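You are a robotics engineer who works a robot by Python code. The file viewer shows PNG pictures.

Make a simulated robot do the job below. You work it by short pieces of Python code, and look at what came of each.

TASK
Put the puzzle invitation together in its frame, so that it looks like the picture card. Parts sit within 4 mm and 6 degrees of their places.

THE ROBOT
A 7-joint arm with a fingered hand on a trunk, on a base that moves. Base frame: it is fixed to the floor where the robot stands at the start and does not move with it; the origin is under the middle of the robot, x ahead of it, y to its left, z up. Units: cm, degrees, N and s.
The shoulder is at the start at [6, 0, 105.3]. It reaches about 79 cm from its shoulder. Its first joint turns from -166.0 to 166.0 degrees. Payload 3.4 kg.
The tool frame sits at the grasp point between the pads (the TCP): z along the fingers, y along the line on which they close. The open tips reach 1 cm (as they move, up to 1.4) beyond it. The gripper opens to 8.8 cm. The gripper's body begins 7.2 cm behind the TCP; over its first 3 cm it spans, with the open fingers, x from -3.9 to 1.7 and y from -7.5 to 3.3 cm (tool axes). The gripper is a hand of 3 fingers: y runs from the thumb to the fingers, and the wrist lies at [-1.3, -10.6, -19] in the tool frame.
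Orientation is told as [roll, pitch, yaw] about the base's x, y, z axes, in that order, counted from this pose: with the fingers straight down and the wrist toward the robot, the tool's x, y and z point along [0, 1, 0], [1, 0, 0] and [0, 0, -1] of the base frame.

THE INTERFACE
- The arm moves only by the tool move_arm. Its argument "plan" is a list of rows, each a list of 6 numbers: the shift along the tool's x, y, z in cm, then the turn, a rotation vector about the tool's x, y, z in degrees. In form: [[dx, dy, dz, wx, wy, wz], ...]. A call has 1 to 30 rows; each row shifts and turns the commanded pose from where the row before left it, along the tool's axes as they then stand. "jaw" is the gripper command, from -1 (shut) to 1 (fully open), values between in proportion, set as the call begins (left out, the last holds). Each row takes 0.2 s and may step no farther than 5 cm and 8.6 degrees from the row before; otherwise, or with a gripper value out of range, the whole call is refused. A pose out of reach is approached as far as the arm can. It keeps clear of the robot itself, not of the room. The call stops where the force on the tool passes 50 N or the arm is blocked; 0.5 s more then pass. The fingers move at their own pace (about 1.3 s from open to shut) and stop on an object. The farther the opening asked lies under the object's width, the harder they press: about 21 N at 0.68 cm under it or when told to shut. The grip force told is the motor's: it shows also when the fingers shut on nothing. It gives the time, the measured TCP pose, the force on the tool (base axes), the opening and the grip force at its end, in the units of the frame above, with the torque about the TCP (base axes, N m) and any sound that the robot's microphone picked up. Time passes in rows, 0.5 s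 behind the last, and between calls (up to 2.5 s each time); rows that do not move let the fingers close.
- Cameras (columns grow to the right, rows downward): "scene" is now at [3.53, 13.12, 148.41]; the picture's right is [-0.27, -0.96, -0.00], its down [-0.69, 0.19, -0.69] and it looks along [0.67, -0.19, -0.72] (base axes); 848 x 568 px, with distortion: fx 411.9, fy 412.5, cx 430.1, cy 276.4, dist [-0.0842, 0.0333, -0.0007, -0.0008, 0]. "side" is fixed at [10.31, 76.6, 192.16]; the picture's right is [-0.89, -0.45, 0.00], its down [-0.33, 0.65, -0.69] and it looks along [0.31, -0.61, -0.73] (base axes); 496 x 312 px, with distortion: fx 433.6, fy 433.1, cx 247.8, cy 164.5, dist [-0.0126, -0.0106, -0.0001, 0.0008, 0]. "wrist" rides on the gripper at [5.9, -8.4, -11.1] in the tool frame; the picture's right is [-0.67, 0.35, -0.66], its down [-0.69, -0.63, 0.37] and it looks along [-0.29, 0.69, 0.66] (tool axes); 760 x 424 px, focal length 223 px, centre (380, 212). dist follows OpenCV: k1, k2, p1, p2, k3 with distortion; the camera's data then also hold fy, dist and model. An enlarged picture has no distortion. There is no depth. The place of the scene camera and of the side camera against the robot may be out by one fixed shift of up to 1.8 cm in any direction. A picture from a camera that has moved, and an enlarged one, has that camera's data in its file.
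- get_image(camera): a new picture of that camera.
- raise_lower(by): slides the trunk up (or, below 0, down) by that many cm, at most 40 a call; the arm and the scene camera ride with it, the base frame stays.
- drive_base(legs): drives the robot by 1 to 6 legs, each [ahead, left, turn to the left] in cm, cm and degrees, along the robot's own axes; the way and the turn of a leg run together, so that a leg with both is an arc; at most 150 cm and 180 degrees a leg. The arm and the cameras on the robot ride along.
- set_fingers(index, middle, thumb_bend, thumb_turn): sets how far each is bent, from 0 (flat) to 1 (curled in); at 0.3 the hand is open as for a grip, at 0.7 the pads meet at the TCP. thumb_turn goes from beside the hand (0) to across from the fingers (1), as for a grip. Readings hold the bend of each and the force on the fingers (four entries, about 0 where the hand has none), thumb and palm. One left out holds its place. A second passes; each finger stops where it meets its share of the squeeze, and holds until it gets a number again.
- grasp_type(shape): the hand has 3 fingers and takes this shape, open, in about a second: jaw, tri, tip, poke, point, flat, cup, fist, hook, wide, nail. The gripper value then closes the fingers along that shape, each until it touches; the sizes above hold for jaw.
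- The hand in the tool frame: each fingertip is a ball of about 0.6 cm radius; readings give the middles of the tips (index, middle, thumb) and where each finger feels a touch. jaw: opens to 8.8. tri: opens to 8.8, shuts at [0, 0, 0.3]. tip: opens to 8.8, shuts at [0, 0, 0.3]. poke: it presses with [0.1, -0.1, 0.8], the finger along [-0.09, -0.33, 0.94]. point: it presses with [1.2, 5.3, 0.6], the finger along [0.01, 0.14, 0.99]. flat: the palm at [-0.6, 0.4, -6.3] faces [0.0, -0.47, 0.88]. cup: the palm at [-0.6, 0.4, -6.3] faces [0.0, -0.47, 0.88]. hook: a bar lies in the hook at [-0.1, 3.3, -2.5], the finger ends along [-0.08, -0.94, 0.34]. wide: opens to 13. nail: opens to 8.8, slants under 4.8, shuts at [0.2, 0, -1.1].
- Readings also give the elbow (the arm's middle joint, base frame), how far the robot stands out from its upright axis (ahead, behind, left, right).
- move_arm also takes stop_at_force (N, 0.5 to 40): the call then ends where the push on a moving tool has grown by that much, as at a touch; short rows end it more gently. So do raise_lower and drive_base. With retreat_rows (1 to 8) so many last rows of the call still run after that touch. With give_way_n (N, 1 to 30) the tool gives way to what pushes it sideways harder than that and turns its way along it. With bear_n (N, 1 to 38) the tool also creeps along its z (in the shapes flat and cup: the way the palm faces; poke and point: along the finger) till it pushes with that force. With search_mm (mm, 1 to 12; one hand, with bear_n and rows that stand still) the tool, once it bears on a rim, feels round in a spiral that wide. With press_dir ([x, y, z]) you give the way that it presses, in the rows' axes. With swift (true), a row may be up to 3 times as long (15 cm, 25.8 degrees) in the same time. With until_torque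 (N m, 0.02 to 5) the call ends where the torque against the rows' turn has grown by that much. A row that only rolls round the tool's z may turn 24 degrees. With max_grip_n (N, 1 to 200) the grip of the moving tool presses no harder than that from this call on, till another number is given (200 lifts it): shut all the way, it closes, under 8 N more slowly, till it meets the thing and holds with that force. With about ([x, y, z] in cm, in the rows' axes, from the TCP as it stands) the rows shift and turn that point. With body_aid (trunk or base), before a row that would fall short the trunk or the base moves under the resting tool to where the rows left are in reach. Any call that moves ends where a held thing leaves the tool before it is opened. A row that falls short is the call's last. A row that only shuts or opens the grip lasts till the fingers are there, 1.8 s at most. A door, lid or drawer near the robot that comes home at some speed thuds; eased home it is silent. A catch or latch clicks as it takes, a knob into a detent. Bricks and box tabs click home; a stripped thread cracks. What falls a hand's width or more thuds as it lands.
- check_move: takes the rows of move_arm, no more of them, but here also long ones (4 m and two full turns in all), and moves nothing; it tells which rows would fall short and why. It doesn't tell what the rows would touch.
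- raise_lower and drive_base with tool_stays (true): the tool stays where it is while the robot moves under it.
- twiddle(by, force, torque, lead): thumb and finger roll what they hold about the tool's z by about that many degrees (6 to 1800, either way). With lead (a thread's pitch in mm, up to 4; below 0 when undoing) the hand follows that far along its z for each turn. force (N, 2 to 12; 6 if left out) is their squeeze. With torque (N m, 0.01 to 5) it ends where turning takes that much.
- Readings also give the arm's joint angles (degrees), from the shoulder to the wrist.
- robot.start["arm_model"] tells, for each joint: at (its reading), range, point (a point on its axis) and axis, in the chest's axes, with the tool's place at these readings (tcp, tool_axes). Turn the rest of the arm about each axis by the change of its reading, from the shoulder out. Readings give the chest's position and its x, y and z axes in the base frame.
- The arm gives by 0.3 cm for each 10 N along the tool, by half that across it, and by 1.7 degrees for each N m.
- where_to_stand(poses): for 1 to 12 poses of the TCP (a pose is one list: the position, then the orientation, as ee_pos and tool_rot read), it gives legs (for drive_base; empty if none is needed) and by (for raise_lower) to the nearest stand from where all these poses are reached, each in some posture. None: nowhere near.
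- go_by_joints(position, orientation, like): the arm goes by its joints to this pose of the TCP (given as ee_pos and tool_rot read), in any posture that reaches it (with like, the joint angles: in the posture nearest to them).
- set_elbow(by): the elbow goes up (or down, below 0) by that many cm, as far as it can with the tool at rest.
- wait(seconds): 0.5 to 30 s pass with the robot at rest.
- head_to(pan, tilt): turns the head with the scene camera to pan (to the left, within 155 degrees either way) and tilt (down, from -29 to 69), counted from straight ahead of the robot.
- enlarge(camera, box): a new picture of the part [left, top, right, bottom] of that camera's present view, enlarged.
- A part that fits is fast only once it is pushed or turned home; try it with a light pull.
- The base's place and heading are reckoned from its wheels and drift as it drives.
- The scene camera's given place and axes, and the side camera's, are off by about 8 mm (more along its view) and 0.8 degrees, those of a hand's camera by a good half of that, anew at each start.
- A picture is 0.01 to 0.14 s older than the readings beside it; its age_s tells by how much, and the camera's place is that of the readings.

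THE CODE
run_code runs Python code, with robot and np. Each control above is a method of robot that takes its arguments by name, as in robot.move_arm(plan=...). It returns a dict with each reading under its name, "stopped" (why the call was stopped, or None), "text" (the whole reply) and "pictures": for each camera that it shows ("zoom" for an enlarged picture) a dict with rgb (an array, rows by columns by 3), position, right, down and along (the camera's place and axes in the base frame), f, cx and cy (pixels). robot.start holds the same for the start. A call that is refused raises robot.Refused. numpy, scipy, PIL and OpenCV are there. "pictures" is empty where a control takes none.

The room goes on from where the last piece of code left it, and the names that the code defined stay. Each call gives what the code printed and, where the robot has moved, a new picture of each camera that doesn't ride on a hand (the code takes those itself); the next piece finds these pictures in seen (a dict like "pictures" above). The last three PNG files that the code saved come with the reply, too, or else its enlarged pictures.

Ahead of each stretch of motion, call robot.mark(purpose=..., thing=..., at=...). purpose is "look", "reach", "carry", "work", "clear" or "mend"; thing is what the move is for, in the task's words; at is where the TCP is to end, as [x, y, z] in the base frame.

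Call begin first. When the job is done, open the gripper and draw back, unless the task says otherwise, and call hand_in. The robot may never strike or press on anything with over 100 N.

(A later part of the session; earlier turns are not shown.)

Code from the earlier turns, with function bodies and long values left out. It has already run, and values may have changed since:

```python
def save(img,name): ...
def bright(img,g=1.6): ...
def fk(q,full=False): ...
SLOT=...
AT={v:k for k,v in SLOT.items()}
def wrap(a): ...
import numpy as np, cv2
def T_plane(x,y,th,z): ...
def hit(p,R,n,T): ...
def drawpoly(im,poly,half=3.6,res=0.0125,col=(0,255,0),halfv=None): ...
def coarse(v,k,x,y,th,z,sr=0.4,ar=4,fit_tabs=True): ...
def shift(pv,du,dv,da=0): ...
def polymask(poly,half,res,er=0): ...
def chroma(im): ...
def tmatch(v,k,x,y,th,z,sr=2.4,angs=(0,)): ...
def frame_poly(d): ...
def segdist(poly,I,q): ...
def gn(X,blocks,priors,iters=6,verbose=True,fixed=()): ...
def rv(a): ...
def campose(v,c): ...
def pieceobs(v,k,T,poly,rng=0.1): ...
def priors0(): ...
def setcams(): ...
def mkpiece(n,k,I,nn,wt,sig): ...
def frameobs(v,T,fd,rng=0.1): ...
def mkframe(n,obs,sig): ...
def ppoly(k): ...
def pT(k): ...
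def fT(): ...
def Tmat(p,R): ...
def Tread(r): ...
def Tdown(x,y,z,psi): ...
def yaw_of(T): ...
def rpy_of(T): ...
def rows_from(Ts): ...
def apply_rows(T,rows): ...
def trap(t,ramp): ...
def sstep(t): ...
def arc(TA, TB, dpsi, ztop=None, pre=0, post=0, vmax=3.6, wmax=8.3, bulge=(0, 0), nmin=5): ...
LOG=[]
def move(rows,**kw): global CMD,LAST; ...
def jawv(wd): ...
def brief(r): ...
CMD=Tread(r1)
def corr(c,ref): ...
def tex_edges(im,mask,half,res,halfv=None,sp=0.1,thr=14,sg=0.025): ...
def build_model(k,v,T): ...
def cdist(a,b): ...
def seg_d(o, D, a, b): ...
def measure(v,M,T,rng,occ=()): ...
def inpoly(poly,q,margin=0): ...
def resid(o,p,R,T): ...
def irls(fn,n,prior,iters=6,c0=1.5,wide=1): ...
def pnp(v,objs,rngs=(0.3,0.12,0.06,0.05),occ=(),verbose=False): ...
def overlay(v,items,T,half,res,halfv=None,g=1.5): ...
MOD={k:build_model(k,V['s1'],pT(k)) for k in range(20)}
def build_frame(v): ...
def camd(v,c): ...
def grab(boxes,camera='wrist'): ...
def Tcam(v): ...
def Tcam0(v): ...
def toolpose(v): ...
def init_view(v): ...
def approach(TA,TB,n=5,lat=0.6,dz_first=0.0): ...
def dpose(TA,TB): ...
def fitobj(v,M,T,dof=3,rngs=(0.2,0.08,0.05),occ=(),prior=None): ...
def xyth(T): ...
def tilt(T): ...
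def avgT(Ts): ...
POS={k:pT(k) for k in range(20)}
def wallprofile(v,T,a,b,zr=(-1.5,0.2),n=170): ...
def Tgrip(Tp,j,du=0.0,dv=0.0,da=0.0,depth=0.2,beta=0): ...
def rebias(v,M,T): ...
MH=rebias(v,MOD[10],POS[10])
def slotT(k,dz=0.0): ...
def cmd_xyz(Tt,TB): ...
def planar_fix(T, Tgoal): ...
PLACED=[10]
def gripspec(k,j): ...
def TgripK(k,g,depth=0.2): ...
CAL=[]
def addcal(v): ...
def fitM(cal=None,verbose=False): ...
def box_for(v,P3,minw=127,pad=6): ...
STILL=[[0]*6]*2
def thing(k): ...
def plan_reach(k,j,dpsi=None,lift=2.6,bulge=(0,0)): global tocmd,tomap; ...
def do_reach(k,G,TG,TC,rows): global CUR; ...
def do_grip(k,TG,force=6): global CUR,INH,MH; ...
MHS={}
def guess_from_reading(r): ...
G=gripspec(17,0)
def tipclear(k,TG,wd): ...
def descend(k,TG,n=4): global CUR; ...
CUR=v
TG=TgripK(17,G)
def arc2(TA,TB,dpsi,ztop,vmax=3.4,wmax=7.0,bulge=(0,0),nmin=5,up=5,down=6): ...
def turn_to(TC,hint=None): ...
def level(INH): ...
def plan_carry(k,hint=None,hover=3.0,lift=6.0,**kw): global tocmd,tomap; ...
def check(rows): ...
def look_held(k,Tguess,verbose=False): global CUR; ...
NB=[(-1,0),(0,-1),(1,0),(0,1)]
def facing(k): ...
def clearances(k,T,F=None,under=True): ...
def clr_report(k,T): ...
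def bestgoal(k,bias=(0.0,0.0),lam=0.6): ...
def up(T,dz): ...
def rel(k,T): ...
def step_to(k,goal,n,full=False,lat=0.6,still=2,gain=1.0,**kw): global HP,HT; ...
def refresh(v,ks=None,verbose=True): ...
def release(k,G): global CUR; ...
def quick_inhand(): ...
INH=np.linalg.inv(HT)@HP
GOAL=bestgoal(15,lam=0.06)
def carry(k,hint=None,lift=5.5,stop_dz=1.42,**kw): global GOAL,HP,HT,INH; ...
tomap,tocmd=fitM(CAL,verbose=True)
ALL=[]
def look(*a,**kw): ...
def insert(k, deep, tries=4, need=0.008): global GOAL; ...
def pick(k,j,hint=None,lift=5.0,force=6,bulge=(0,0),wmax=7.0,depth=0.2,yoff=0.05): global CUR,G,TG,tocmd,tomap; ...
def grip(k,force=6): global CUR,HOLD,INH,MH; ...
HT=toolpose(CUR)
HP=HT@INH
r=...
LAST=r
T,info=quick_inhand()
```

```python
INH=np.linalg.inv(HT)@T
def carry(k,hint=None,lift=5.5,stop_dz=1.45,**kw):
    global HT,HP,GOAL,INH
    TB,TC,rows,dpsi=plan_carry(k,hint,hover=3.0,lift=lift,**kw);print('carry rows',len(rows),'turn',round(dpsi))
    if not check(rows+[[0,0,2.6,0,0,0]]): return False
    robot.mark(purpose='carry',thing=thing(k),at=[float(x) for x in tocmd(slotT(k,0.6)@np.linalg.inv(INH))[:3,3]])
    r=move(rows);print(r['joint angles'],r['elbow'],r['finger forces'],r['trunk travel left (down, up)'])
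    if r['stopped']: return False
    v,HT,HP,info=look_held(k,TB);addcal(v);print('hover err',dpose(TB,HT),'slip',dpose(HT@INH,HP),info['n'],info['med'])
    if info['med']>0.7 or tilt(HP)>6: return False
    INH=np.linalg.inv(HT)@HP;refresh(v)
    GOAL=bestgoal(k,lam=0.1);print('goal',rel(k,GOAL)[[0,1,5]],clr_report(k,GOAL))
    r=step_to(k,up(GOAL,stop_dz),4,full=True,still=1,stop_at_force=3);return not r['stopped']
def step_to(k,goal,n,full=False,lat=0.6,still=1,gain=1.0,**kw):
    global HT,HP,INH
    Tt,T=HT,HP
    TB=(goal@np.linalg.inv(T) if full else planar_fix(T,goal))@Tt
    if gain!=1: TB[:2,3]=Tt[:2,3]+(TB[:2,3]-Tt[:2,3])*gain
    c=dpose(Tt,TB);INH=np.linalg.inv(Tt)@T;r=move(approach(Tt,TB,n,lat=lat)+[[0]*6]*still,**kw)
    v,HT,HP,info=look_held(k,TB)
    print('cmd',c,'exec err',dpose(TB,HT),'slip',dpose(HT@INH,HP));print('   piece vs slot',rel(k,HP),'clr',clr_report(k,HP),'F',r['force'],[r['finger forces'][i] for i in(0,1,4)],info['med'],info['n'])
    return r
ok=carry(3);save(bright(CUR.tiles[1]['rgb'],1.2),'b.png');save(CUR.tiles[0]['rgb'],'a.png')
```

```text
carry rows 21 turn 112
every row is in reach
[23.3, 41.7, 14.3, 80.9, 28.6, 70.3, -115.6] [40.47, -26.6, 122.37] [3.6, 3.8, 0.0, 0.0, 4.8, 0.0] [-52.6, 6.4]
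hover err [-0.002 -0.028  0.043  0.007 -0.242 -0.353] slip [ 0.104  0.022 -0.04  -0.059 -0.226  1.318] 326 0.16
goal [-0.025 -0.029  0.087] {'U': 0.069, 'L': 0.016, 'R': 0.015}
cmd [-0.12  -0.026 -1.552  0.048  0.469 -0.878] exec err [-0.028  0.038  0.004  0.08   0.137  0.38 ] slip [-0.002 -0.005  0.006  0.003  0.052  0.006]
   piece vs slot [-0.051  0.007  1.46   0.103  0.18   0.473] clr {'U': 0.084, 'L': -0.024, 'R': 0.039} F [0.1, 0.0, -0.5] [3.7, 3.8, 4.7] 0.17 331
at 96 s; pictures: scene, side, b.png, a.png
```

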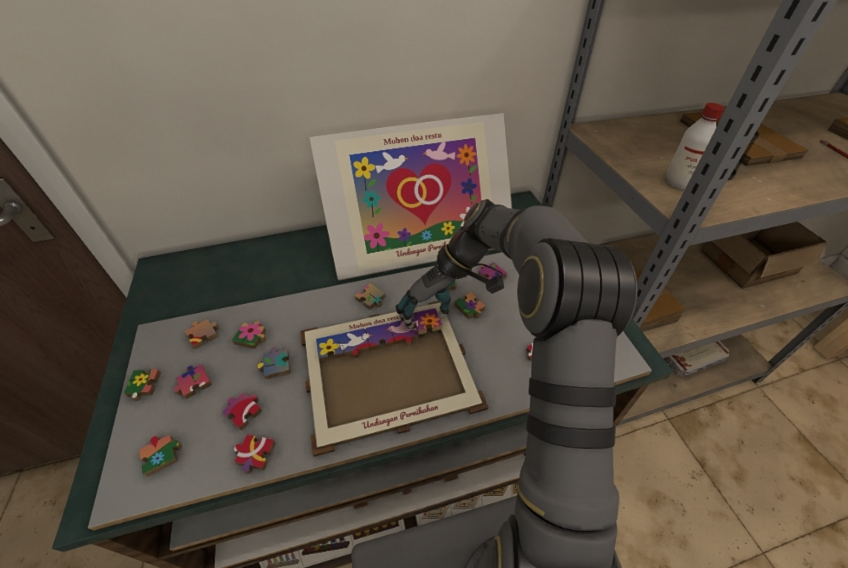

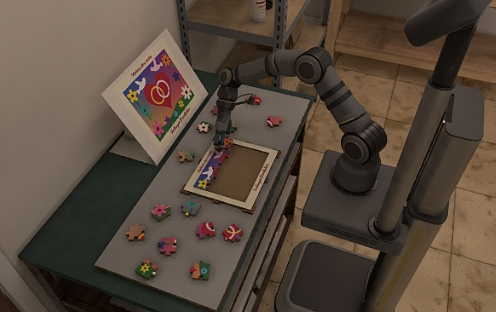

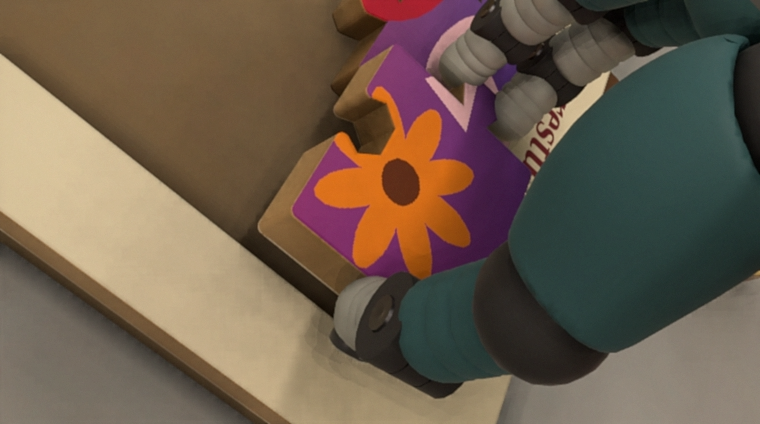

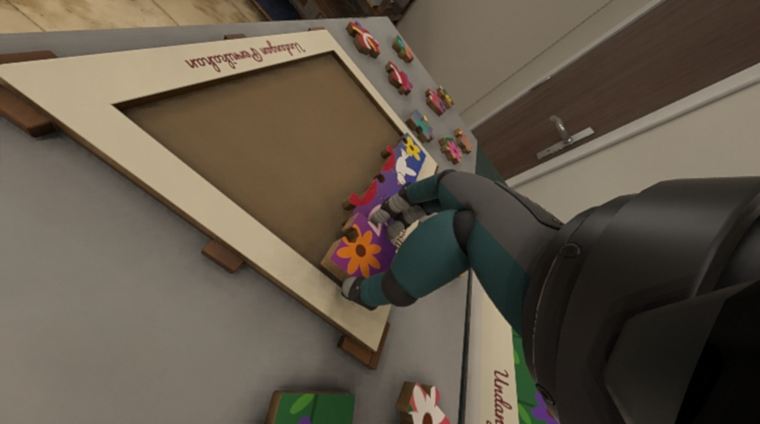

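```python
_facing=facing
RIM=True
def facing(k):
    F=_facing(k);return F if RIM else [f for f in F if f[0]!='f']
def insert(k,deep,tries=3,need=0.008):
    global GOAL
    for i in range(tries):
        c=min(clr_report(k,HP).values());cg=min(clr_report(k,GOAL).values());z=rel(k,HP)[2]
        if c>min(need,cg-0.012) and z<1.55: break
        r=step_to(k,up(GOAL,max(1.3,z-0.14) if z>1.3 else z),1,lat=1,gain=0.9)
    else:
        if min(clr_report(k,HP).values())<-0.008: print('not lined up');return False
    g=up(GOAL,deep);g=T_plane(*xyth(g)[:2],xyth(HP)[2],g[2,3]) if abs(wrap(xyth(g)[2]-xyth(HP)[2]))<0.3 else g
    r=step_to(k,g,3,lat=0.34,gain=0.6,stop_at_force=2)
    e=rel(k,HP);return (not r['stopped']) and e[2]<min(deep+0.14,1.1) and tilt(HP)<1.5
def deep_for(k,over):
    # how far above its seat the piece may go before a fingertip meets what lies under it
    tcp=HT[2,3]-HP[2,3];lim=[]
    for z_tip,o in zip((1.08,1.0),over): lim.append(z_tip-tcp+{'p':0,'r':-0.5,'-':-1.2}[o])
    return max(max(lim)+0.04,0.15)
RIM=False;GOAL=bestgoal(3,lam=0.1);print(rel(3,GOAL)[[0,1,5]],clr_report(3,GOAL),deep_for(3,'pr'))
ok=insert(3,deep_for(3,'pr'));print(ok)
save(bright(CUR.tiles[1]['rgb'],1.2),'b.png')
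```

```text
[-0.025 -0.058  0.306] {'L': 0.045} 0.9963387776363772
cmd [ 0.033 -0.058 -0.14   0.     0.    -0.167] exec err [ 0.045 -0.014 -0.049 -0.023 -0.02   0.034] slip [-0.    -0.001  0.001 -0.003  0.002  0.001]
   piece vs slot [ 0.019 -0.073  1.272  0.075  0.164  0.34 ] clr {'L': 0.004} F [-0.3, -0.6, -1.1] [3.8, 3.8, 4.7] 0.15 330
cmd [-0.037  0.008 -0.     0.     0.    -0.034] exec err [-0.073  0.003  0.021 -0.007  0.016 -0.335] slip [ 0.     0.    -0.     0.001  0.003 -0.   ]
   piece vs slot [-0.09  -0.049  1.293  0.071  0.183 -0.029] clr {'L': -0.002} F [0.0, 0.3, 0.9] [3.7, 3.9, 4.7] 0.16 327
cmd [ 0.062 -0.003 -0.    -0.    -0.     0.335] exec err [-0.011 -0.014  0.005 -0.001 -0.021  0.059] slip [ 0.     0.    -0.     0.001 -0.009  0.001]
   piece vs slot [-0.039 -0.071  1.297  0.067  0.155  0.366] clr {'L': 0.022} F [0.2, -0.4, -1.9] [3.7, 3.7, 4.7] 0.17 327
cmd [ 0.01   0.008 -0.301  0.     0.     0.   ] exec err [ 0.021  0.025  0.013 -0.015 -0.002  0.084] slip [-0.001 -0.003  0.003 -0.006  0.007 -0.007]
   piece vs slot [-0.007 -0.043  1.012  0.046  0.162  0.443] clr {'L': 0.029} F [0.0, 0.2, -0.1] [3.7, 3.8, 4.7] 0.15 327
True
at 98 s; pictures: scene, side, b.png
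```

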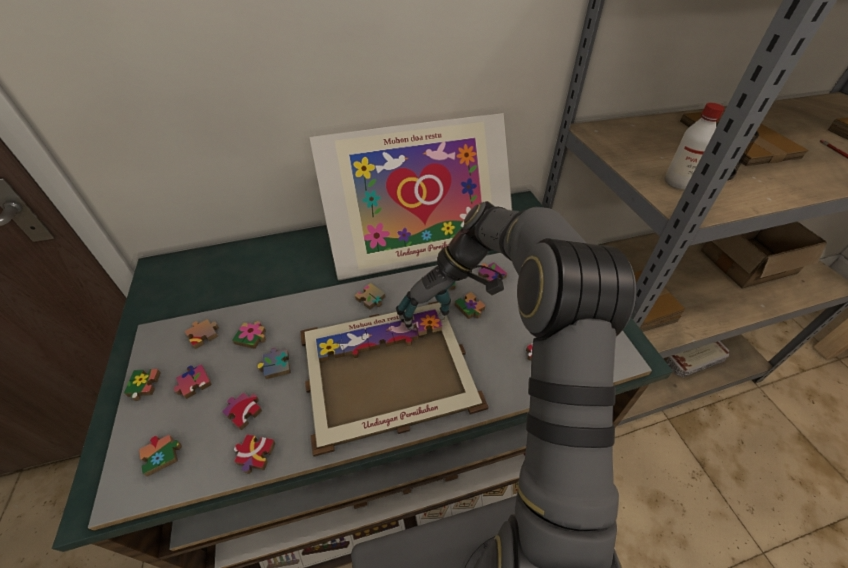

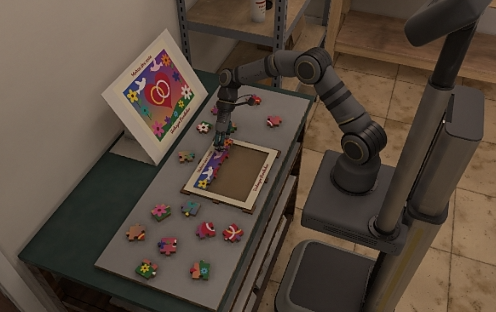

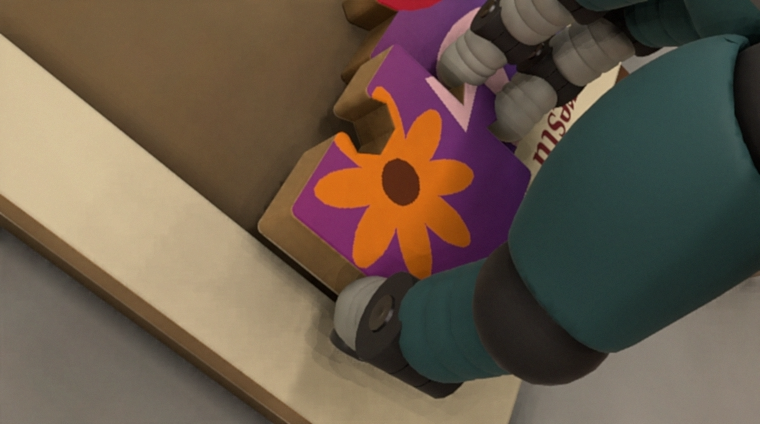

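```python
RIM=True
r=step_to(3,slotT(3,0.96)@T_plane(-0.01,0.025,0,0),1,lat=1)
refresh(CUR);print(clr_report(3,HP),LAST['touch'],LAST['bend'])
save(bright(CUR.tiles[1]['rgb'],1.2),'b.png')
```

```text
cmd [-0.006  0.067 -0.052  0.     0.    -0.443] exec err [ 0.076 -0.047 -0.001 -0.017 -0.007 -0.026] slip [ 0.     0.    -0.    -0.004 -0.005  0.011]
   piece vs slot [ 0.064 -0.031  0.959  0.025  0.151 -0.015] clr {'U': -0.014, 'L': -0.05, 'R': 0.016} F [0.0, -0.6, -0.2] [3.7, 3.7, 4.7] 0.15 333
   update 19 [-0.048 -0.053  0.261] -> [-0.013 -0.061  0.817] 174 0.29
{'U': -0.014, 'L': -0.015, 'R': 0.016} [[0.31, 2.99, 0.29], [-0.72, 2.78, 0.27], [-0.02, -2.42, 0.2]] [0.46, 0.48, 0.5, 1.0]
at 99 s; pictures: scene, side, b.png
```

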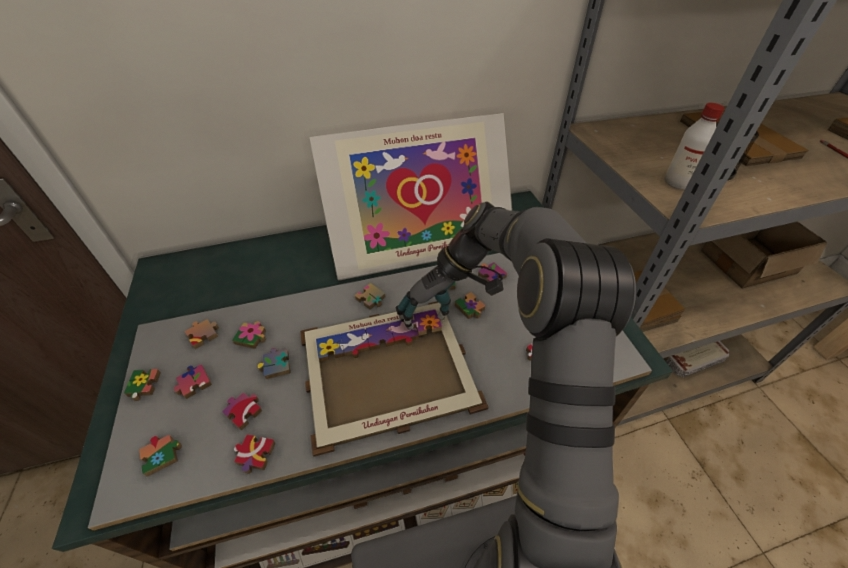

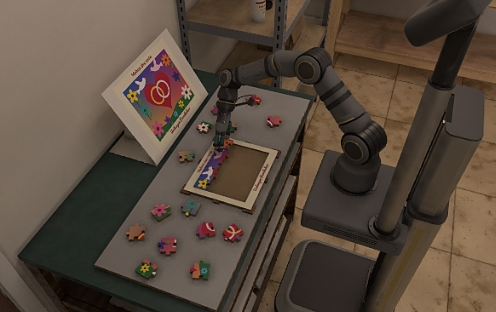

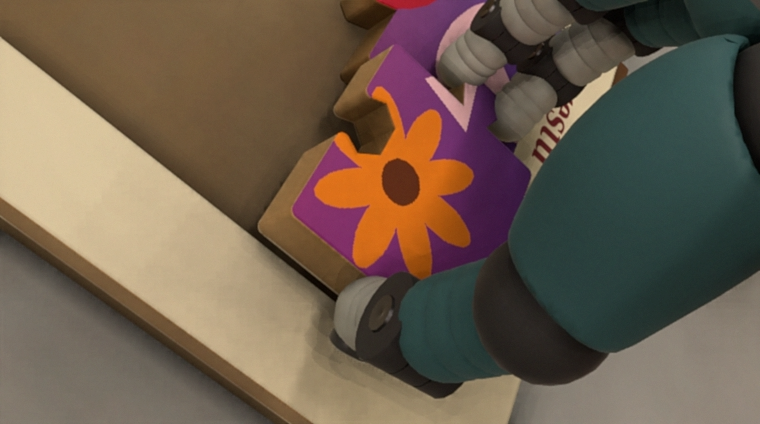

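```python
def jac(q):
    p,R,pts,axs=fk(q,True);J=np.zeros((6,7))
    for i in range(7): J[:3,i]=np.cross(axs[i],p-pts[i])*np.pi/180;J[3:,i]=axs[i]
    return J,p,R
RB=rv([0,0,4.66])
def ikpath(q,rows,Wt=np.ones(7),sub=1):
    q=q.copy();out=[q.copy()];J,p,R=jac(q);T=Tmat(p,R)
    for row in rows:
        T=apply_rows(T,[row])
        for it in range(4):
            J,p,R=jac(q);e=dpose(Tmat(p,R),T);Jw=J*Wt
            q=q+Wt*(Jw.T@np.linalg.solve(Jw@Jw.T+1e-7*np.eye(6),e))
        out.append(q.copy())
    return np.array(out)
for a,b in zip(ALL[:-1],ALL[1:]):
    if b[0]==a[0]+1 and len(LOG[a[0]][0])<8:
        Q=ikpath(a[3],LOG[a[0]][0]);e=dpose(a[2]@np.linalg.inv(a[1])@b[1],b[2])
        print(b[4],'dq',(b[3]-a[3]).round(1),'minnorm',(Q[-1]-Q[0]).round(2),'err',e.round(2))
```

```text
75.4 dq [ 8.2  2.3  8.3  0.4  3.5 -3.  -4.3] minnorm [ 9.46  2.5   9.53  0.16  4.56 -3.   -5.25] err [-0.1  -0.07  0.05 -0.43 -0.05  0.15]
77.5 dq [ 0.6  0.5  0.7 -0.1  0.2 -0.3 -0.1] minnorm [-0.22  0.39 -0.12 -0.21  0.08 -0.17  0.19] err [-0.02 -0.01 -0.08 -0.01  0.02  0.15]
78.4 dq [-3.   0.2 -2.8 -0.1  0.3 -0.2  2. ] minnorm [-4.17  0.25 -3.97  0.01 -0.15  0.06  2.27] err [ 0.1   0.07  0.02  0.46 -0.15 -0.22]
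79.2 dq [ 4.4 -0.2  4.2  0.3  0.  -0.3 -2.3] minnorm [ 5.01 -0.42  4.73  0.22  0.12 -0.14 -2.6 ] err [-0.    0.04 -0.09 -0.1  -0.04 -0.18]
79.7 dq [ 0.1 -0.2  0.1  0.1  0.   0.1 -0.1] minnorm [ 0.81 -0.05  0.73  0.02  0.01 -0.01 -0.39] err [-0.03  0.02  0.05  0.01 -0.   -0.07]
80.7 dq [ 2.7  1.2  2.8  0.   0.3 -1.5 -0.8] minnorm [ 2.53  1.15  2.68  0.07  0.43 -1.43 -0.83] err [ 0.01 -0.03 -0.01 -0.04  0.01 -0.02]
81.8 dq [ 0.   0.   0.   0.1  0.  -0.1  0. ] minnorm [ 0.  0.  0. -0.  0. -0. -0.] err [-0.02  0.01 -0.02 -0.02 -0.04 -0.02]
86.9 dq [ 0.   3.1  0.9  1.   0.6 -3.8  2. ] minnorm [ 0.17  2.97  0.97  0.99  0.92 -3.69  1.32] err [ 0.07 -0.02  0.04 -0.1  -0.21 -0.36]
88.4 dq [ 0.  -0.1  0.   0.   0.   0.   0. ] minnorm [-0.  0.  0. -0.  0.  0.  0.] err [-0.02  0.03  0.01  0.03 -0.04  0.04]
95.6 dq [ 0.1  1.7 -0.1  0.5  0.1 -1.6 -0.5] minnorm [ 0.05  1.43 -0.18  0.8   0.31 -1.89 -0.46] err [-0.03  0.04  0.    0.08  0.14  0.38]
96.3 dq [ 0.   0.1  0.   0.   0.1 -0.4  0. ] minnorm [ 0.04  0.18 -0.04 -0.02  0.04 -0.18 -0.04] err [ 0.05 -0.01 -0.05 -0.02 -0.02  0.03]
96.9 dq [ 0.2 -0.3  0.   0.5  0.1 -0.1  0. ] minnorm [ 0.02 -0.09  0.01  0.16  0.03 -0.07 -0.02] err [-0.07  0.    0.02 -0.01  0.02 -0.34]
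97.3 dq [-0.2  0.4  0.  -0.6 -0.2  0.4 -0.1] minnorm [-0.08  0.25  0.   -0.43 -0.17  0.31 -0.08] err [-0.01 -0.01  0.01 -0.   -0.02  0.06]
98.3 dq [ 0.   0.3  0.   0.  -0.1 -0.3 -0.2] minnorm [-0.02  0.35 -0.01  0.02  0.   -0.32 -0.2 ] err [ 0.02  0.03  0.01 -0.02 -0.    0.08]
99.0 dq [ 0.   0.   0.   0.2  0.2 -0.4  0.3] minnorm [-0.01 -0.14  0.    0.35  0.21 -0.43  0.2 ] err [ 0.08 -0.05 -0.   -0.02 -0.01 -0.03]
at 99 s; pictures: none, as the robot has not moved
```

```python
r=step_to(3,slotT(3,0.955)@T_plane(-0.015,0.035,0,0),1,lat=1,gain=0.65)
refresh(CUR);print(clr_report(3,HP),LAST['touch'],LAST['bend'])
save(bright(CUR.tiles[1]['rgb'],1.2),'b.png')
```

```text
cmd [-0.053  0.037 -0.004  0.    -0.     0.015] exec err [-0.027  0.029 -0.073  0.001  0.053 -0.022] slip [ 0.001  0.001 -0.001  0.009  0.001 -0.002]
   piece vs slot [-0.009  0.044  0.882  0.04   0.204 -0.024] clr {'U': 0.059, 'L': -0.09, 'R': 0.091} F [-0.3, 0.1, 0.6] [3.7, 3.8, 4.7] 0.16 328
   update 19 [-0.013 -0.061  0.817] -> [-0.018 -0.022 -0.006] 164 0.35
{'U': 0.059, 'L': -0.021, 'R': 0.091} [[0.35, 2.94, 0.31], [-0.67, 2.78, 0.29], [-0.07, -2.4, 0.2]] [0.46, 0.48, 0.5, 1.0]
at 100 s; pictures: scene, side, b.png
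```

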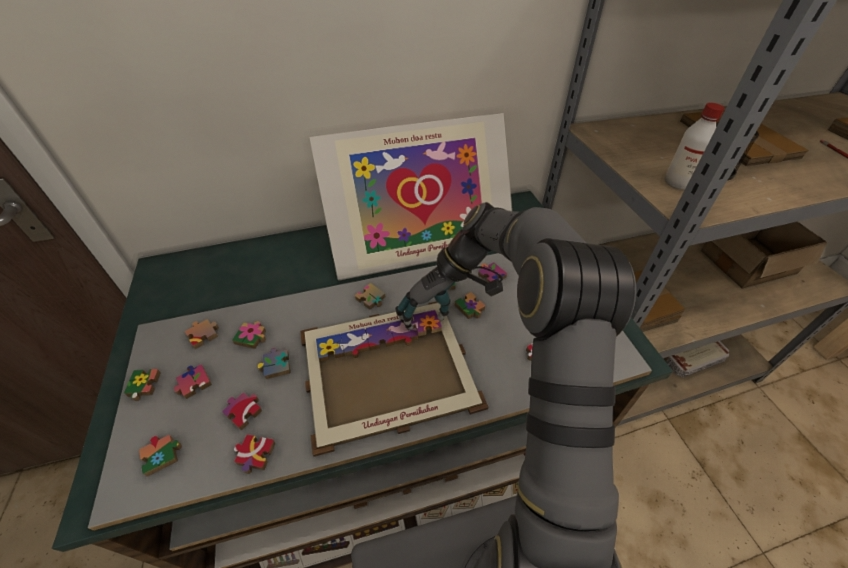

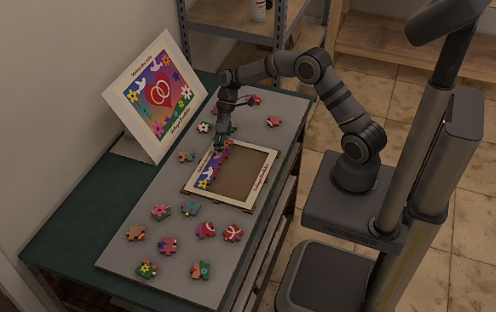

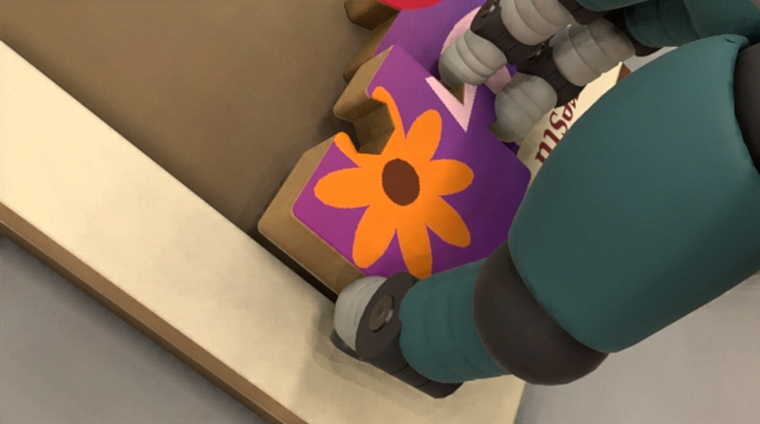

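```python
def release(k,G=None,df=0.05,dt=0.042):
    global CUR,LAST
    robot.mark(purpose='clear',thing=thing(k),at=[float(x) for x in CMD[:3,3]])
    b=LAST['bend'];before=rel(k,HP)
    r=robot.set_fingers(index=b[0]-df,middle=b[1]-df,thumb_bend=b[2]-dt);LAST=r
    v=look(HT,skip=(k,),occ=[(slotT(k),MOD[k]['poly'])]);CUR=v
    return judge(k,v,before)
def judge(k,v,before=None):
    best=None
    for dz in (0,0.35,0.7):
        T6,i6=fitobj(v,MH,up(T_plane(*xyth(HP),slotT(k)[2,3]),dz),6,(0.3,0.15,0.08,0.05),prior=[0.5,0.5,0.5,6,6,3])
        if T6 is not None and (best is None or i6['n']/(0.3+i6['med'])>best[1]['n']/(0.3+best[1]['med'])): best=(T6,i6)
    T6,i6=best;e=rel(k,T6);print('released',k,'from',before,'to',e,i6['n'],i6['med'],'fingers',LAST['finger forces'],LAST['width'])
    seated=abs(e[2])<0.07 and np.abs(e[3:5]).max()<1.0
    if seated:
        POS[k],_=fitobj(v,MH,T_plane(*xyth(T6),slotT(k)[2,3]),3,(0.1,0.05));refresh(v)
        print('SEATED',rel(k,POS[k])[[0,1,5]],clr_report(k,POS[k]))
        if k not in PLACED: PLACED.append(k)
    else: POS[k]=T6;print('NOT SEATED')
    return seated
ok=release(3);save(bright(CUR.tiles[1]['rgb'],1.2),'b.png')
```

```text
released 3 from [-0.009  0.044  0.882  0.04   0.204 -0.024] to [-0.034  0.034  0.002 -0.008 -0.105 -0.263] 363 0.17 fingers [0.0, 0.1, 0.0, 0.1, 0.0, 0.1] 5.81
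   update 19 [-0.018 -0.022 -0.006] -> [-0.028 -0.    -0.346] 231 0.41
SEATED [-0.033  0.035 -0.249] {'U': 0.071, 'L': 0.009, 'R': 0.073}
at 101 s; pictures: scene, side, b.png
```

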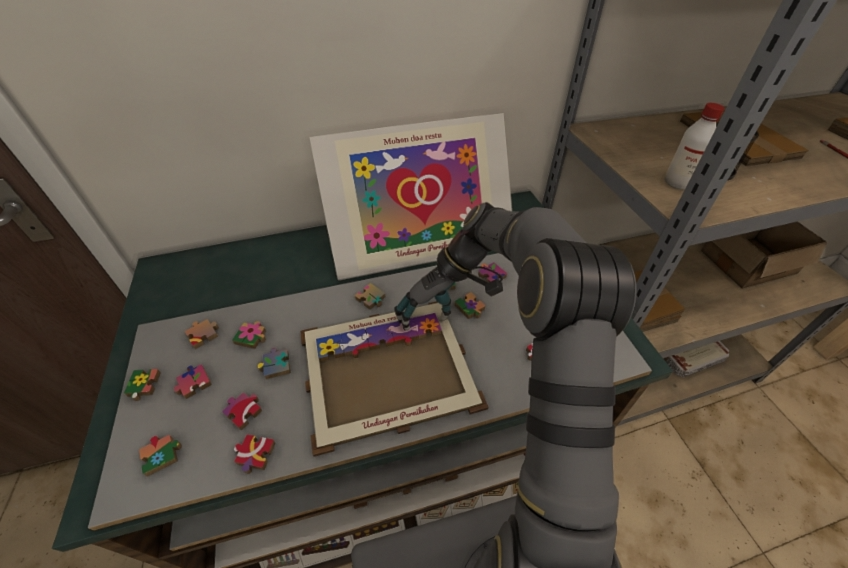

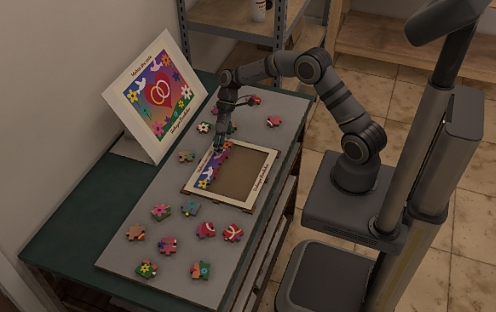

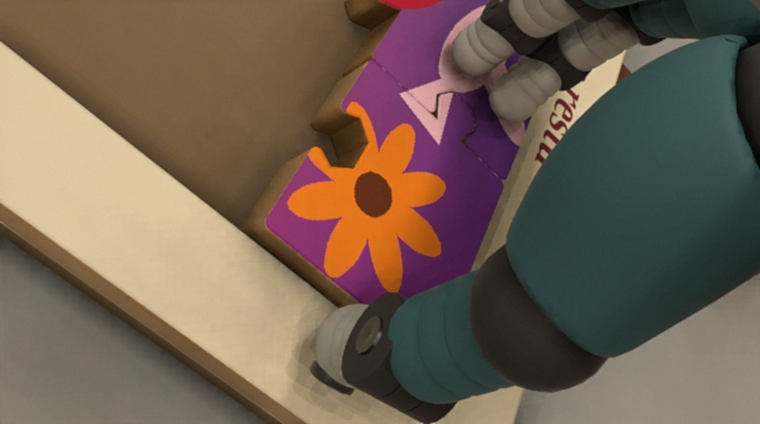

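```python
def grip(k,force=6):
    global CUR,MH,INH,LAST
    Tt=toolpose(CUR);e=dpose(TG,Tt)
    if e[2]>0.08 or e[2]<-0.1 or np.abs(e[:2]).max()>0.2:
        TB=Tt.copy();TB[:3,3]-=e[:3]*0.65;move(approach(Tt,TB,1));CUR=look(TB,skip=(k,));print('trimmed, err',dpose(TG,toolpose(CUR)))
    T,info=fitobj(CUR,MOD[k],POS[k],3);POS[k]=T;MH=rebias(CUR,MOD[k],T);MHS[k]=MH
    r=move([[0]*6],jaw=-1,max_grip_n=force);print('shut',r['width'],r['finger forces'],r['shape'])
    r=robot.set_fingers(thumb_turn=1.0);LAST=r;print('held',r['width'],r['finger forces'],'touch',r.get('touch'),r['bend'])
    v=look(toolpose(CUR),skip=(k,));CUR=v;Tt=toolpose(v)
    T,info=fitobj(v,MH,POS[k],6,(0.45,0.3,0.15,0.08,0.05),prior=[1,1,0.3,3,3,8]);INH=np.linalg.inv(Tt)@T
    print('grip moved piece (tool axes)',Tt[:3,:3].T@dpose(POS[k],T)[:3],dpose(POS[k],T)[3:],info['n'],info['med'],'tcp over top',round(Tt[2,3]-T[2,3],3))
    return info['med']<0.7 and tilt(T)<4 and r['finger forces'][4]>3 and min(r['finger forces'][:2])>0.5
def insert(k,deep,tries=3,need=0.0):
    global GOAL
    for i in range(tries):
        c=min(clr_report(k,HP).values());cg=min(clr_report(k,GOAL).values());z=rel(k,HP)[2]
        if c>min(need,cg-0.015) and z<1.55: break
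        g=up(GOAL,max(1.31,z-0.12) if z>1.31 else z);y=xyth(HP)[2];dy=wrap(xyth(g)[2]-y)
        g=T_plane(*xyth(g)[:2],y+(0.7*dy if abs(dy)>0.25 else 0),g[2,3])
        r=step_to(k,g,1,lat=1,gain=0.7)
    else:
        if min(clr_report(k,HP).values())<-0.015: print('not lined up');return False
    g=up(GOAL,deep);y=xyth(HP)[2];dy=wrap(xyth(g)[2]-y);g=T_plane(*xyth(g)[:2],y+(0.5*dy if abs(dy)>0.3 else 0),g[2,3])
    r=step_to(k,g,3,lat=0.34,gain=0.5,stop_at_force=2)
    e=rel(k,HP);return (not r['stopped']) and e[2]<min(deep+0.14,1.1) and tilt(HP)<1.5
def deep_for(k,over):
    tcp=HT[2,3]-HP[2,3];lim=[];wide=LAST['width']>4.4
    for z_tip,o in zip((1.03 if wide else 1.06,0.97),over): lim.append(z_tip-tcp+{'p':0,'r':-0.5,'-':-1.2}[o])
    return max(max(lim)+0.03,0.15)
def over(k,j):
    r_,c_=SLOT[k];o=''
    for jj in (j,(j+2)%4):
        nb=AT.get((r_+NB[jj][0],c_+NB[jj][1]),'f');o+='r' if nb=='f' else ('p' if nb in PLACED else '-')
    return o
RIM=True
ok=pick(5,3);save(bright(CUR.tiles[1]['rgb'],1.2),'a.png')
if ok: ok=carry(5);save(bright(CUR.tiles[1]['rgb'],1.2),'b.png');print(over(5,3),deep_for(5,over(5,3)))
```

```text
pick 5 TF rows 18 turn -88 tip room [(1.23, 2), (2.31, 2), (3.15, 6)]
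every row is in reach
[-70.7, 38.5, -41.9, 97.9, 5.7, 21.4, 34.9] [28.43, -3.79, 124.04] [-0.4, -0.6, 0.5] [-52.6, 6.4]
hover err [-0.139 -0.04  -0.047 -0.187  0.284  0.097]
piece [-0.003 -0.004 -0.064] 417 0.35
grip pose err [ 0.031 -0.163  0.002  0.134 -0.303 -0.358] [0.1, 0.1, 0.0, 0.1, 0.0, 0.0]
shut 4.83 [0.1, 0.5, 0.1, 0.0, 0.5, 0.1] jaw
held 5.26 [0.0, 1.8, 0.1, 0.0, 1.6, 0.1] touch [None, [-0.96, 1.73, 0.29], [0.0, -2.89, 0.08]] [0.45, 0.56, 0.47, 1.0]
grip moved piece (tool axes) [ 0.069 -0.128  0.005] [-0.034  0.005  0.944] 343 0.13 tcp over top 0.138
at 109 s; pictures: scene, side, a.png
```

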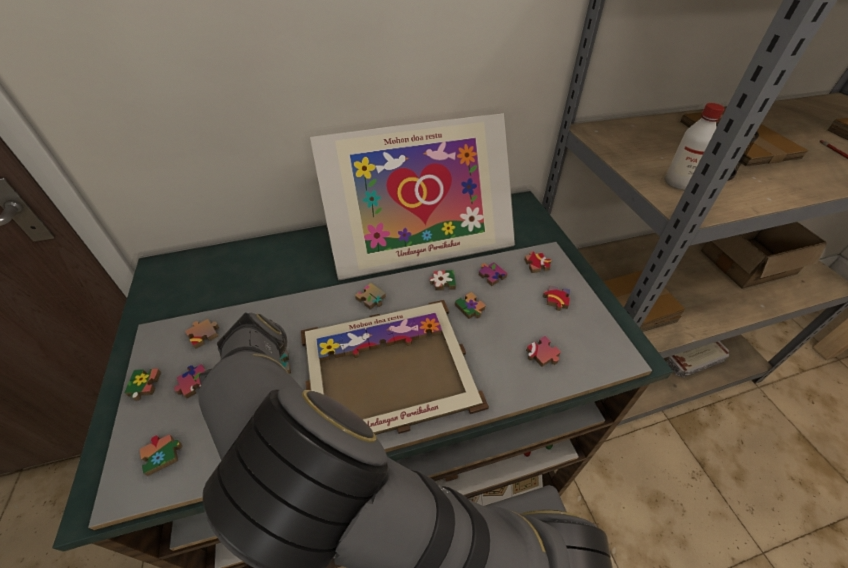

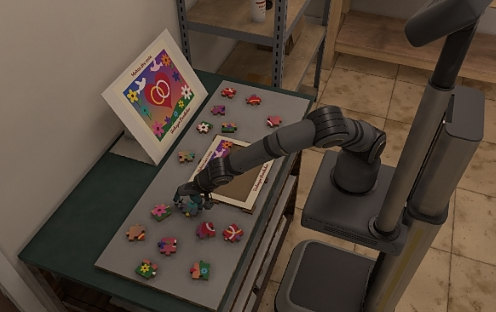

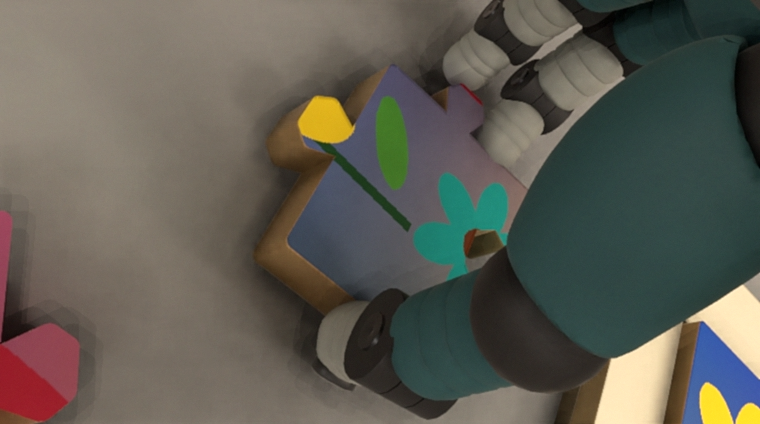

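```python
def shut(k,force=6,Tref=None):
    global CUR,INH,LAST
    for i in range(2):
        r=move([[0]*6]*(1 if i==0 else 3),jaw=-1,max_grip_n=force);ff=r['finger forces'];print('shut',r['width'],ff,r['shape'],r['bend'])
        if ff[4]>0.65*force and min(ff[:2])>0.6: break
    r=robot.set_fingers(thumb_turn=1.0);LAST=r;print('held',r['width'],r['finger forces'],'touch',r.get('touch'),r['bend'],r['fingertips'])
    v=look(toolpose(CUR),skip=(k,));CUR=v;Tt=toolpose(v)
    T,info=fitobj(v,MH,POS[k] if Tref is None else Tref,6,(0.45,0.3,0.15,0.08,0.05),prior=[1,1,0.3,3,3,8]);INH=np.linalg.inv(Tt)@T
    print('grip moved piece (tool axes)',Tt[:3,:3].T@dpose(POS[k],T)[:3],dpose(POS[k],T)[3:],info['n'],info['med'],'tcp over top',round(Tt[2,3]-T[2,3],3))
    return info['med']<0.7 and tilt(T)<4 and r['finger forces'][4]>3 and min(r['finger forces'][:2])>0.5
ok=shut(5,6,toolpose(CUR)@INH);print(ok);save(bright(CUR.tiles[1]['rgb'],1.2),'a.png')
```

```text
shut 4.5 [2.7, 2.8, 0.0, 0.0, 5.7, 0.1] jaw [0.48, 0.56, 0.48, 1.0]
held 4.86 [3.2, 2.8, 0.0, 0.0, 5.8, 0.0] touch [[0.5, 2.6, 0.27], [-1.01, 1.61, 0.41], [0.01, -2.85, 0.32]] [0.48, 0.56, 0.47, 0.99] [[0.52, 2.93, 0.41], [-0.96, 2.05, 0.33], [0.05, -3.25, 0.28]]
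grip moved piece (tool axes) [ 0.085 -0.078  0.001] [-0.043 -0.054  0.615] 335 0.13 tcp over top 0.156
True
at 111 s; pictures: scene, side, a.png
```

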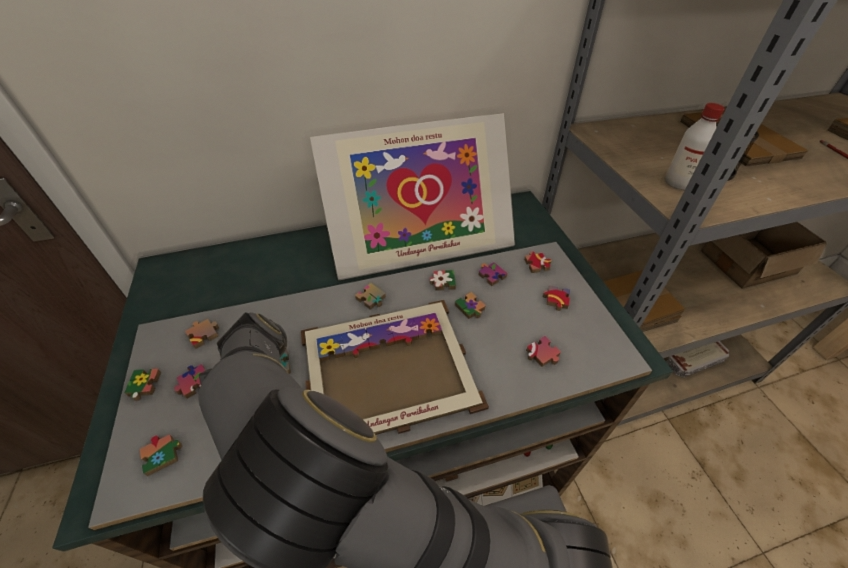

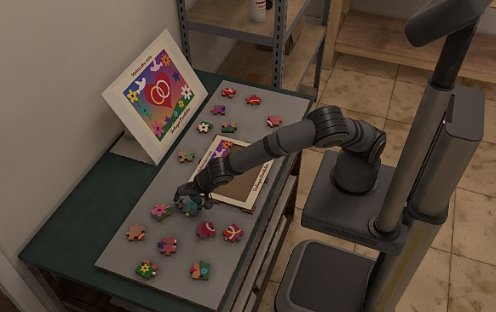

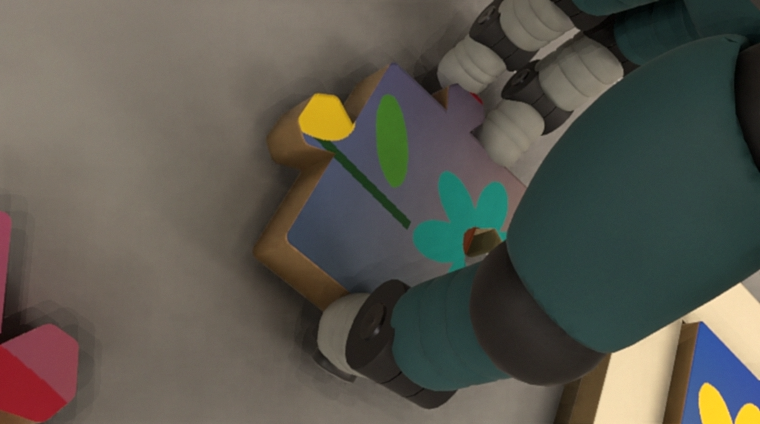

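```python
ok=carry(5)
if ok:
    d=deep_for(5,over(5,3));print(over(5,3),d);ok=insert(5,d);print(ok);refresh(CUR);print(clr_report(5,HP))
save(bright(CUR.tiles[1]['rgb'],1.2),'b.png')
```

```text
carry rows 19 turn -92
every row is in reach
[-75.3, 62.1, -66.2, 81.0, 19.7, 80.2, 103.9] [28.61, 1.82, 116.15] [3.2, 2.6, 0.0, 0.0, 5.8, 0.1] [-52.6, 6.4]
hover err [ 0.068 -0.129  0.01  -0.016  0.029  0.068] slip [-0.006 -0.003 -0.03  -0.169  0.437 -0.18 ] 224 0.2
   update 3 [-0.033  0.035 -0.249] -> [-0.044  0.018 -0.61 ] 190 0.52
goal [-0.02   0.02   0.162] {'U': 0.022, 'L': 0.021}
cmd [-0.081  0.151 -1.53   0.185 -0.466  0.274] exec err [-0.131  0.071 -0.014  0.101  0.041 -0.148] slip [-0.002 -0.004 -0.007 -0.06  -0.013 -0.042]
   piece vs slot [-0.143  0.101  1.43   0.043  0.024 -0.028] clr {'U': -0.053, 'L': -0.056} F [-0.5, 0.2, -0.2] [3.2, 2.6, 5.8] 0.21 230
-r 0.3088027263290769
cmd [ 0.092 -0.048 -0.12   0.     0.     0.   ] exec err [ 0.067  0.011  0.039  0.03  -0.01   0.001] slip [-0.001 -0.002 -0.002 -0.026  0.     0.004]
   piece vs slot [ 0.01   0.046  1.348  0.046  0.014 -0.023] clr {'U': 0.003, 'L': -0.001} F [0.5, -1.3, -0.7] [3.3, 2.6, 5.7] 0.21 229
cmd [-0.019 -0.021 -0.038  0.     0.     0.   ] exec err [ 0.022 -0.016 -0.017 -0.013 -0.006 -0.002] slip [ 0.002  0.006  0.006  0.068 -0.031 -0.021]
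   piece vs slot [ 0.012  0.015  1.3    0.096 -0.029 -0.046] clr {'U': -0.001, 'L': 0.028} F [0.6, 0.2, -0.4] [3.2, 2.6, 5.9] 0.24 230
cmd [-0.023 -0.    -0.     0.     0.     0.   ] exec err [-0.013  0.006 -0.024  0.013 -0.006  0.003] slip [-0.001 -0.005 -0.005 -0.051  0.045  0.005]
   piece vs slot [-0.024  0.02   1.27   0.063  0.014 -0.037] clr {'U': 0.013, 'L': 0.025} F [0.3, -0.2, 0.5] [3.2, 2.6, 5.9] 0.21 229
cmd [ 0.003 -0.    -0.962  0.     0.     0.   ] exec err [ 0.013 -0.023 -0.026 -0.003  0.025 -0.006] slip [ 0.004  0.005  0.007 -0.119  0.074 -0.045]
   piece vs slot [-0.006 -0.001  0.29  -0.049  0.125 -0.089] clr {'U': -0.004, 'L': 0.045} F [-0.2, -0.3, -0.1] [3.1, 2.5, 6.6] 0.22 223
True
{'U': -0.004, 'L': 0.045}
at 119 s; pictures: scene, side, b.png
```

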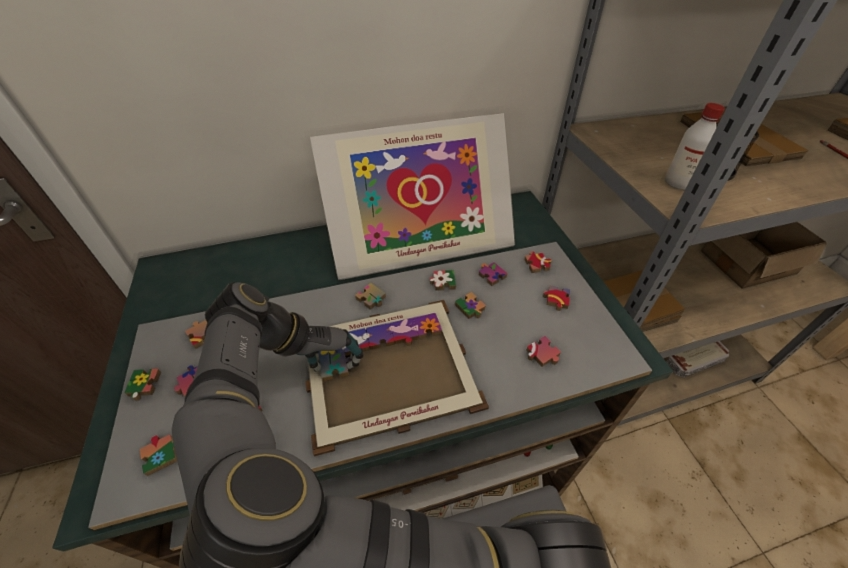

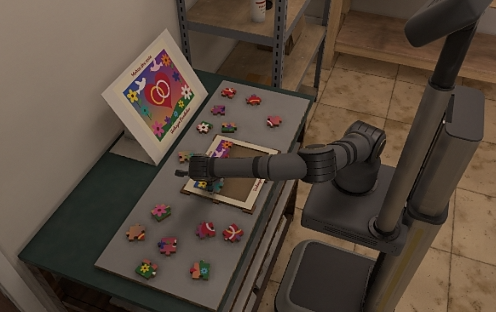

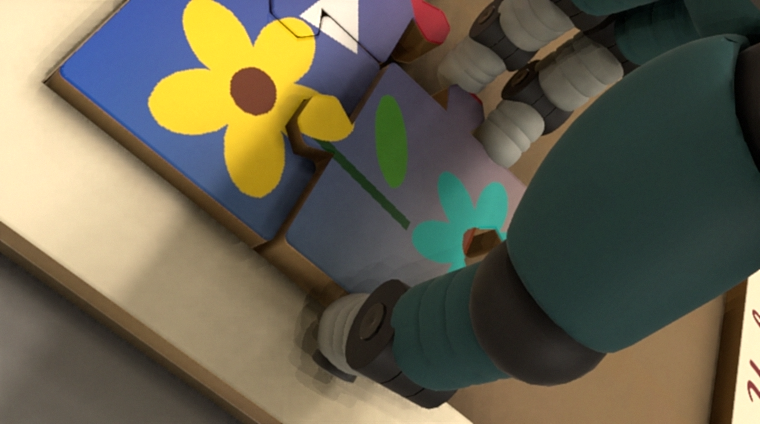

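```python
def tiproom(k,Tt,tips,dy=(0,0,0)):
    out=[]
    for q,d in zip(tips,dy):
        P=(Tt@np.r_[np.array(q)+[0,d,0],1])[:3];best=(9,None)
        for j in PLACED:
            if j==k: continue
            u=(np.linalg.inv(POS[j])@np.r_[P,1])[:3]
            dd=-cv2.pointPolygonTest((MOD[j]['poly']*100).astype(np.float32),(float(u[0]*100),float(u[1]*100)),True)/100
            dd=np.hypot(max(dd,0),max(u[2],0))-0.6
            if dd<best[0]: best=(round(float(dd),2),j)
        out.append(best)
    return out
for d in (0,0.3,0.5): print(d,tiproom(5,HT,LAST['fingertips'],(d,d,-d)))
print(LAST['touch'],LAST['finger forces'])
```

```text
0 [(0.15, 17), (1.87, 17), (1.43, 10)]
0.3 [(0.06, 17), (1.74, 17), (1.49, 10)]
0.5 [(0.06, 17), (1.66, 17), (1.55, 10)]
[[0.46, 2.62, 0.39], [-0.93, 1.73, 0.4], [0.17, -3.02, 0.41]] [3.1, 2.5, 0.1, 0.1, 6.6, 0.1]
at 119 s; pictures: none, as the robot has not moved
```

```python
BETA=-1.0
def TgripK(k,g,depth=0.2): return Tgrip(POS[k],g['j'],g['du'],g['dv'],g['da'],depth,BETA)
def pick(k,j,hint=None,lift=5.0,force=6,bulge=(0,0),wmax=7.0,depth=0.21,yoff=0.05,spec=None):
    global tomap,tocmd,CUR,G,TG
    tomap,tocmd=fitM(CAL[-16:]);G=spec or gripspec(k,j);G['du']+=yoff;TG=TgripK(k,G,depth);TH=up(TG,3.0);TC=tocmd(TH);dpsi=turn_to(TC,hint)
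    rows=arc2(CMD,TC,dpsi,max(CMD[2,3]+lift,TC[2,3]+1),wmax=wmax,bulge=bulge,up=4)+STILL[:1]
    cl=tipclear(k,TG,G['wd']+1.4);print('pick',k,G['typ'],'rows',len(rows),'turn',round(dpsi),'tip room',cl)
    if min(c[0] for c in cl)<0.25: print('too tight');return False
    if not check(rows+[[0,0,3,0,0,0]]): return False
    robot.mark(purpose='reach',thing=thing(k),at=[float(x) for x in tocmd(TG)[:3,3]])
    r=move(rows);print(r['joint angles'],r['elbow'],r['force'],r['trunk travel left (down, up)'])
    if r['stopped']: return False
    v=look(TH,skip=(k,));CUR=v;addcal(v);print('hover err',dpose(TH,toolpose(v)))
    T,info=fitobj(v,MOD[k],POS[k],3)
    if T is None or info['n']<100 or info['med']>1: print('piece not found',info);return False
    print('piece',dpose(POS[k],T)[[0,1,5]],info['n'],info['med']);POS[k]=T;TG=TgripK(k,G,depth)
    Tt=toolpose(v);E=dpose(tomap(CMD),Tt);TB=Tmat(TG[:3,3]+0.7*np.clip(E[:3],-0.15,0.15),rv(0.7*np.clip(E[3:],-0.4,0.4))@TG[:3,:3]);TB[2,3]-=0.04
    r=move(approach(Tt,TB,5,lat=0.6)+STILL[:1],stop_at_force=4,jaw=jawv(G['wd']+1.4))
    CUR=look(TG,skip=(k,));print('grip pose err',dpose(TG,toolpose(CUR)),r['finger forces'],r['width'])
    if r['stopped'] or max(r['finger forces'])>1: return False
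    addcal(CUR);return grip(k,force)
def grip(k,force=6):
    global CUR,MH
    Tt=toolpose(CUR);e=dpose(TG,Tt)
    if e[2]>0.07 or e[2]<-0.1 or abs(e[:3]@Tt[:3,0])>0.17 or abs(e[:3]@Tt[:3,1])>0.3:
        TB=Tt.copy();TB[:3,3]-=e[:3]*0.65;move(approach(Tt,TB,1));CUR=look(TB,skip=(k,));print('trimmed, err',dpose(TG,toolpose(CUR)))
    T,info=fitobj(CUR,MOD[k],POS[k],3);POS[k]=T;MH=rebias(CUR,MOD[k],T);MHS[k]=MH
    return shut(k,force)
ok=release(5,df=0.04,dt=0.036);save(bright(CUR.tiles[1]['rgb'],1.2),'a.png')
if ok: ok=pick(16,1);save(bright(CUR.tiles[1]['rgb'],1.2),'b.png');print(ok)
```

```text
released 5 from [-0.006 -0.001  0.29  -0.049  0.125 -0.089] to [-0.069 -0.018 -0.03  -0.029  0.274  1.489] 231 0.23 fingers [0.0, 0.1, 0.0, 0.0, 0.0, 0.0] 5.66
SEATED [-0.056  0.004  1.582] {'U': -0.004, 'L': -0.015}
pick 16 ST rows 19 turn 60 tip room [(4.04, 13), (4.76, 13), (6.3, 18)]
every row is in reach
[32.6, 31.3, -2.9, 98.3, 19.0, 13.4, -21.8] [35.83, -28.81, 125.76] [-0.3, 0.0, -0.2] [-52.6, 6.4]
hover err [ 0.194  0.007 -0.07  -0.085  0.136 -0.094]
piece [-0.009  0.02  -0.059] 361 0.27
grip pose err [ 0.099  0.032 -0.046 -0.101  0.112 -0.01 ] [0.1, 0.1, 0.0, 0.1, 0.0, 0.1] 7.0
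shut 5.26 [3.2, 1.8, 0.1, 0.0, 4.7, 0.0] jaw [0.46, 0.46, 0.46, 1.0]
held 4.86 [3.2, 2.1, 0.0, 0.0, 5.3, 0.0] touch [[0.48, 2.65, 0.42], [-0.88, 2.72, 0.42], [0.02, -2.85, 0.3]] [0.47, 0.47, 0.45, 0.99] [[0.53, 3.13, 0.4], [-0.87, 3.07, 0.43], [0.01, -3.37, 0.31]]
grip moved piece (tool axes) [ 0.017  0.093 -0.013] [-0.164 -0.121 -0.005] 316 0.1 tcp over top 0.04
True
at 129 s; pictures: scene, side, a.png, b.png
```

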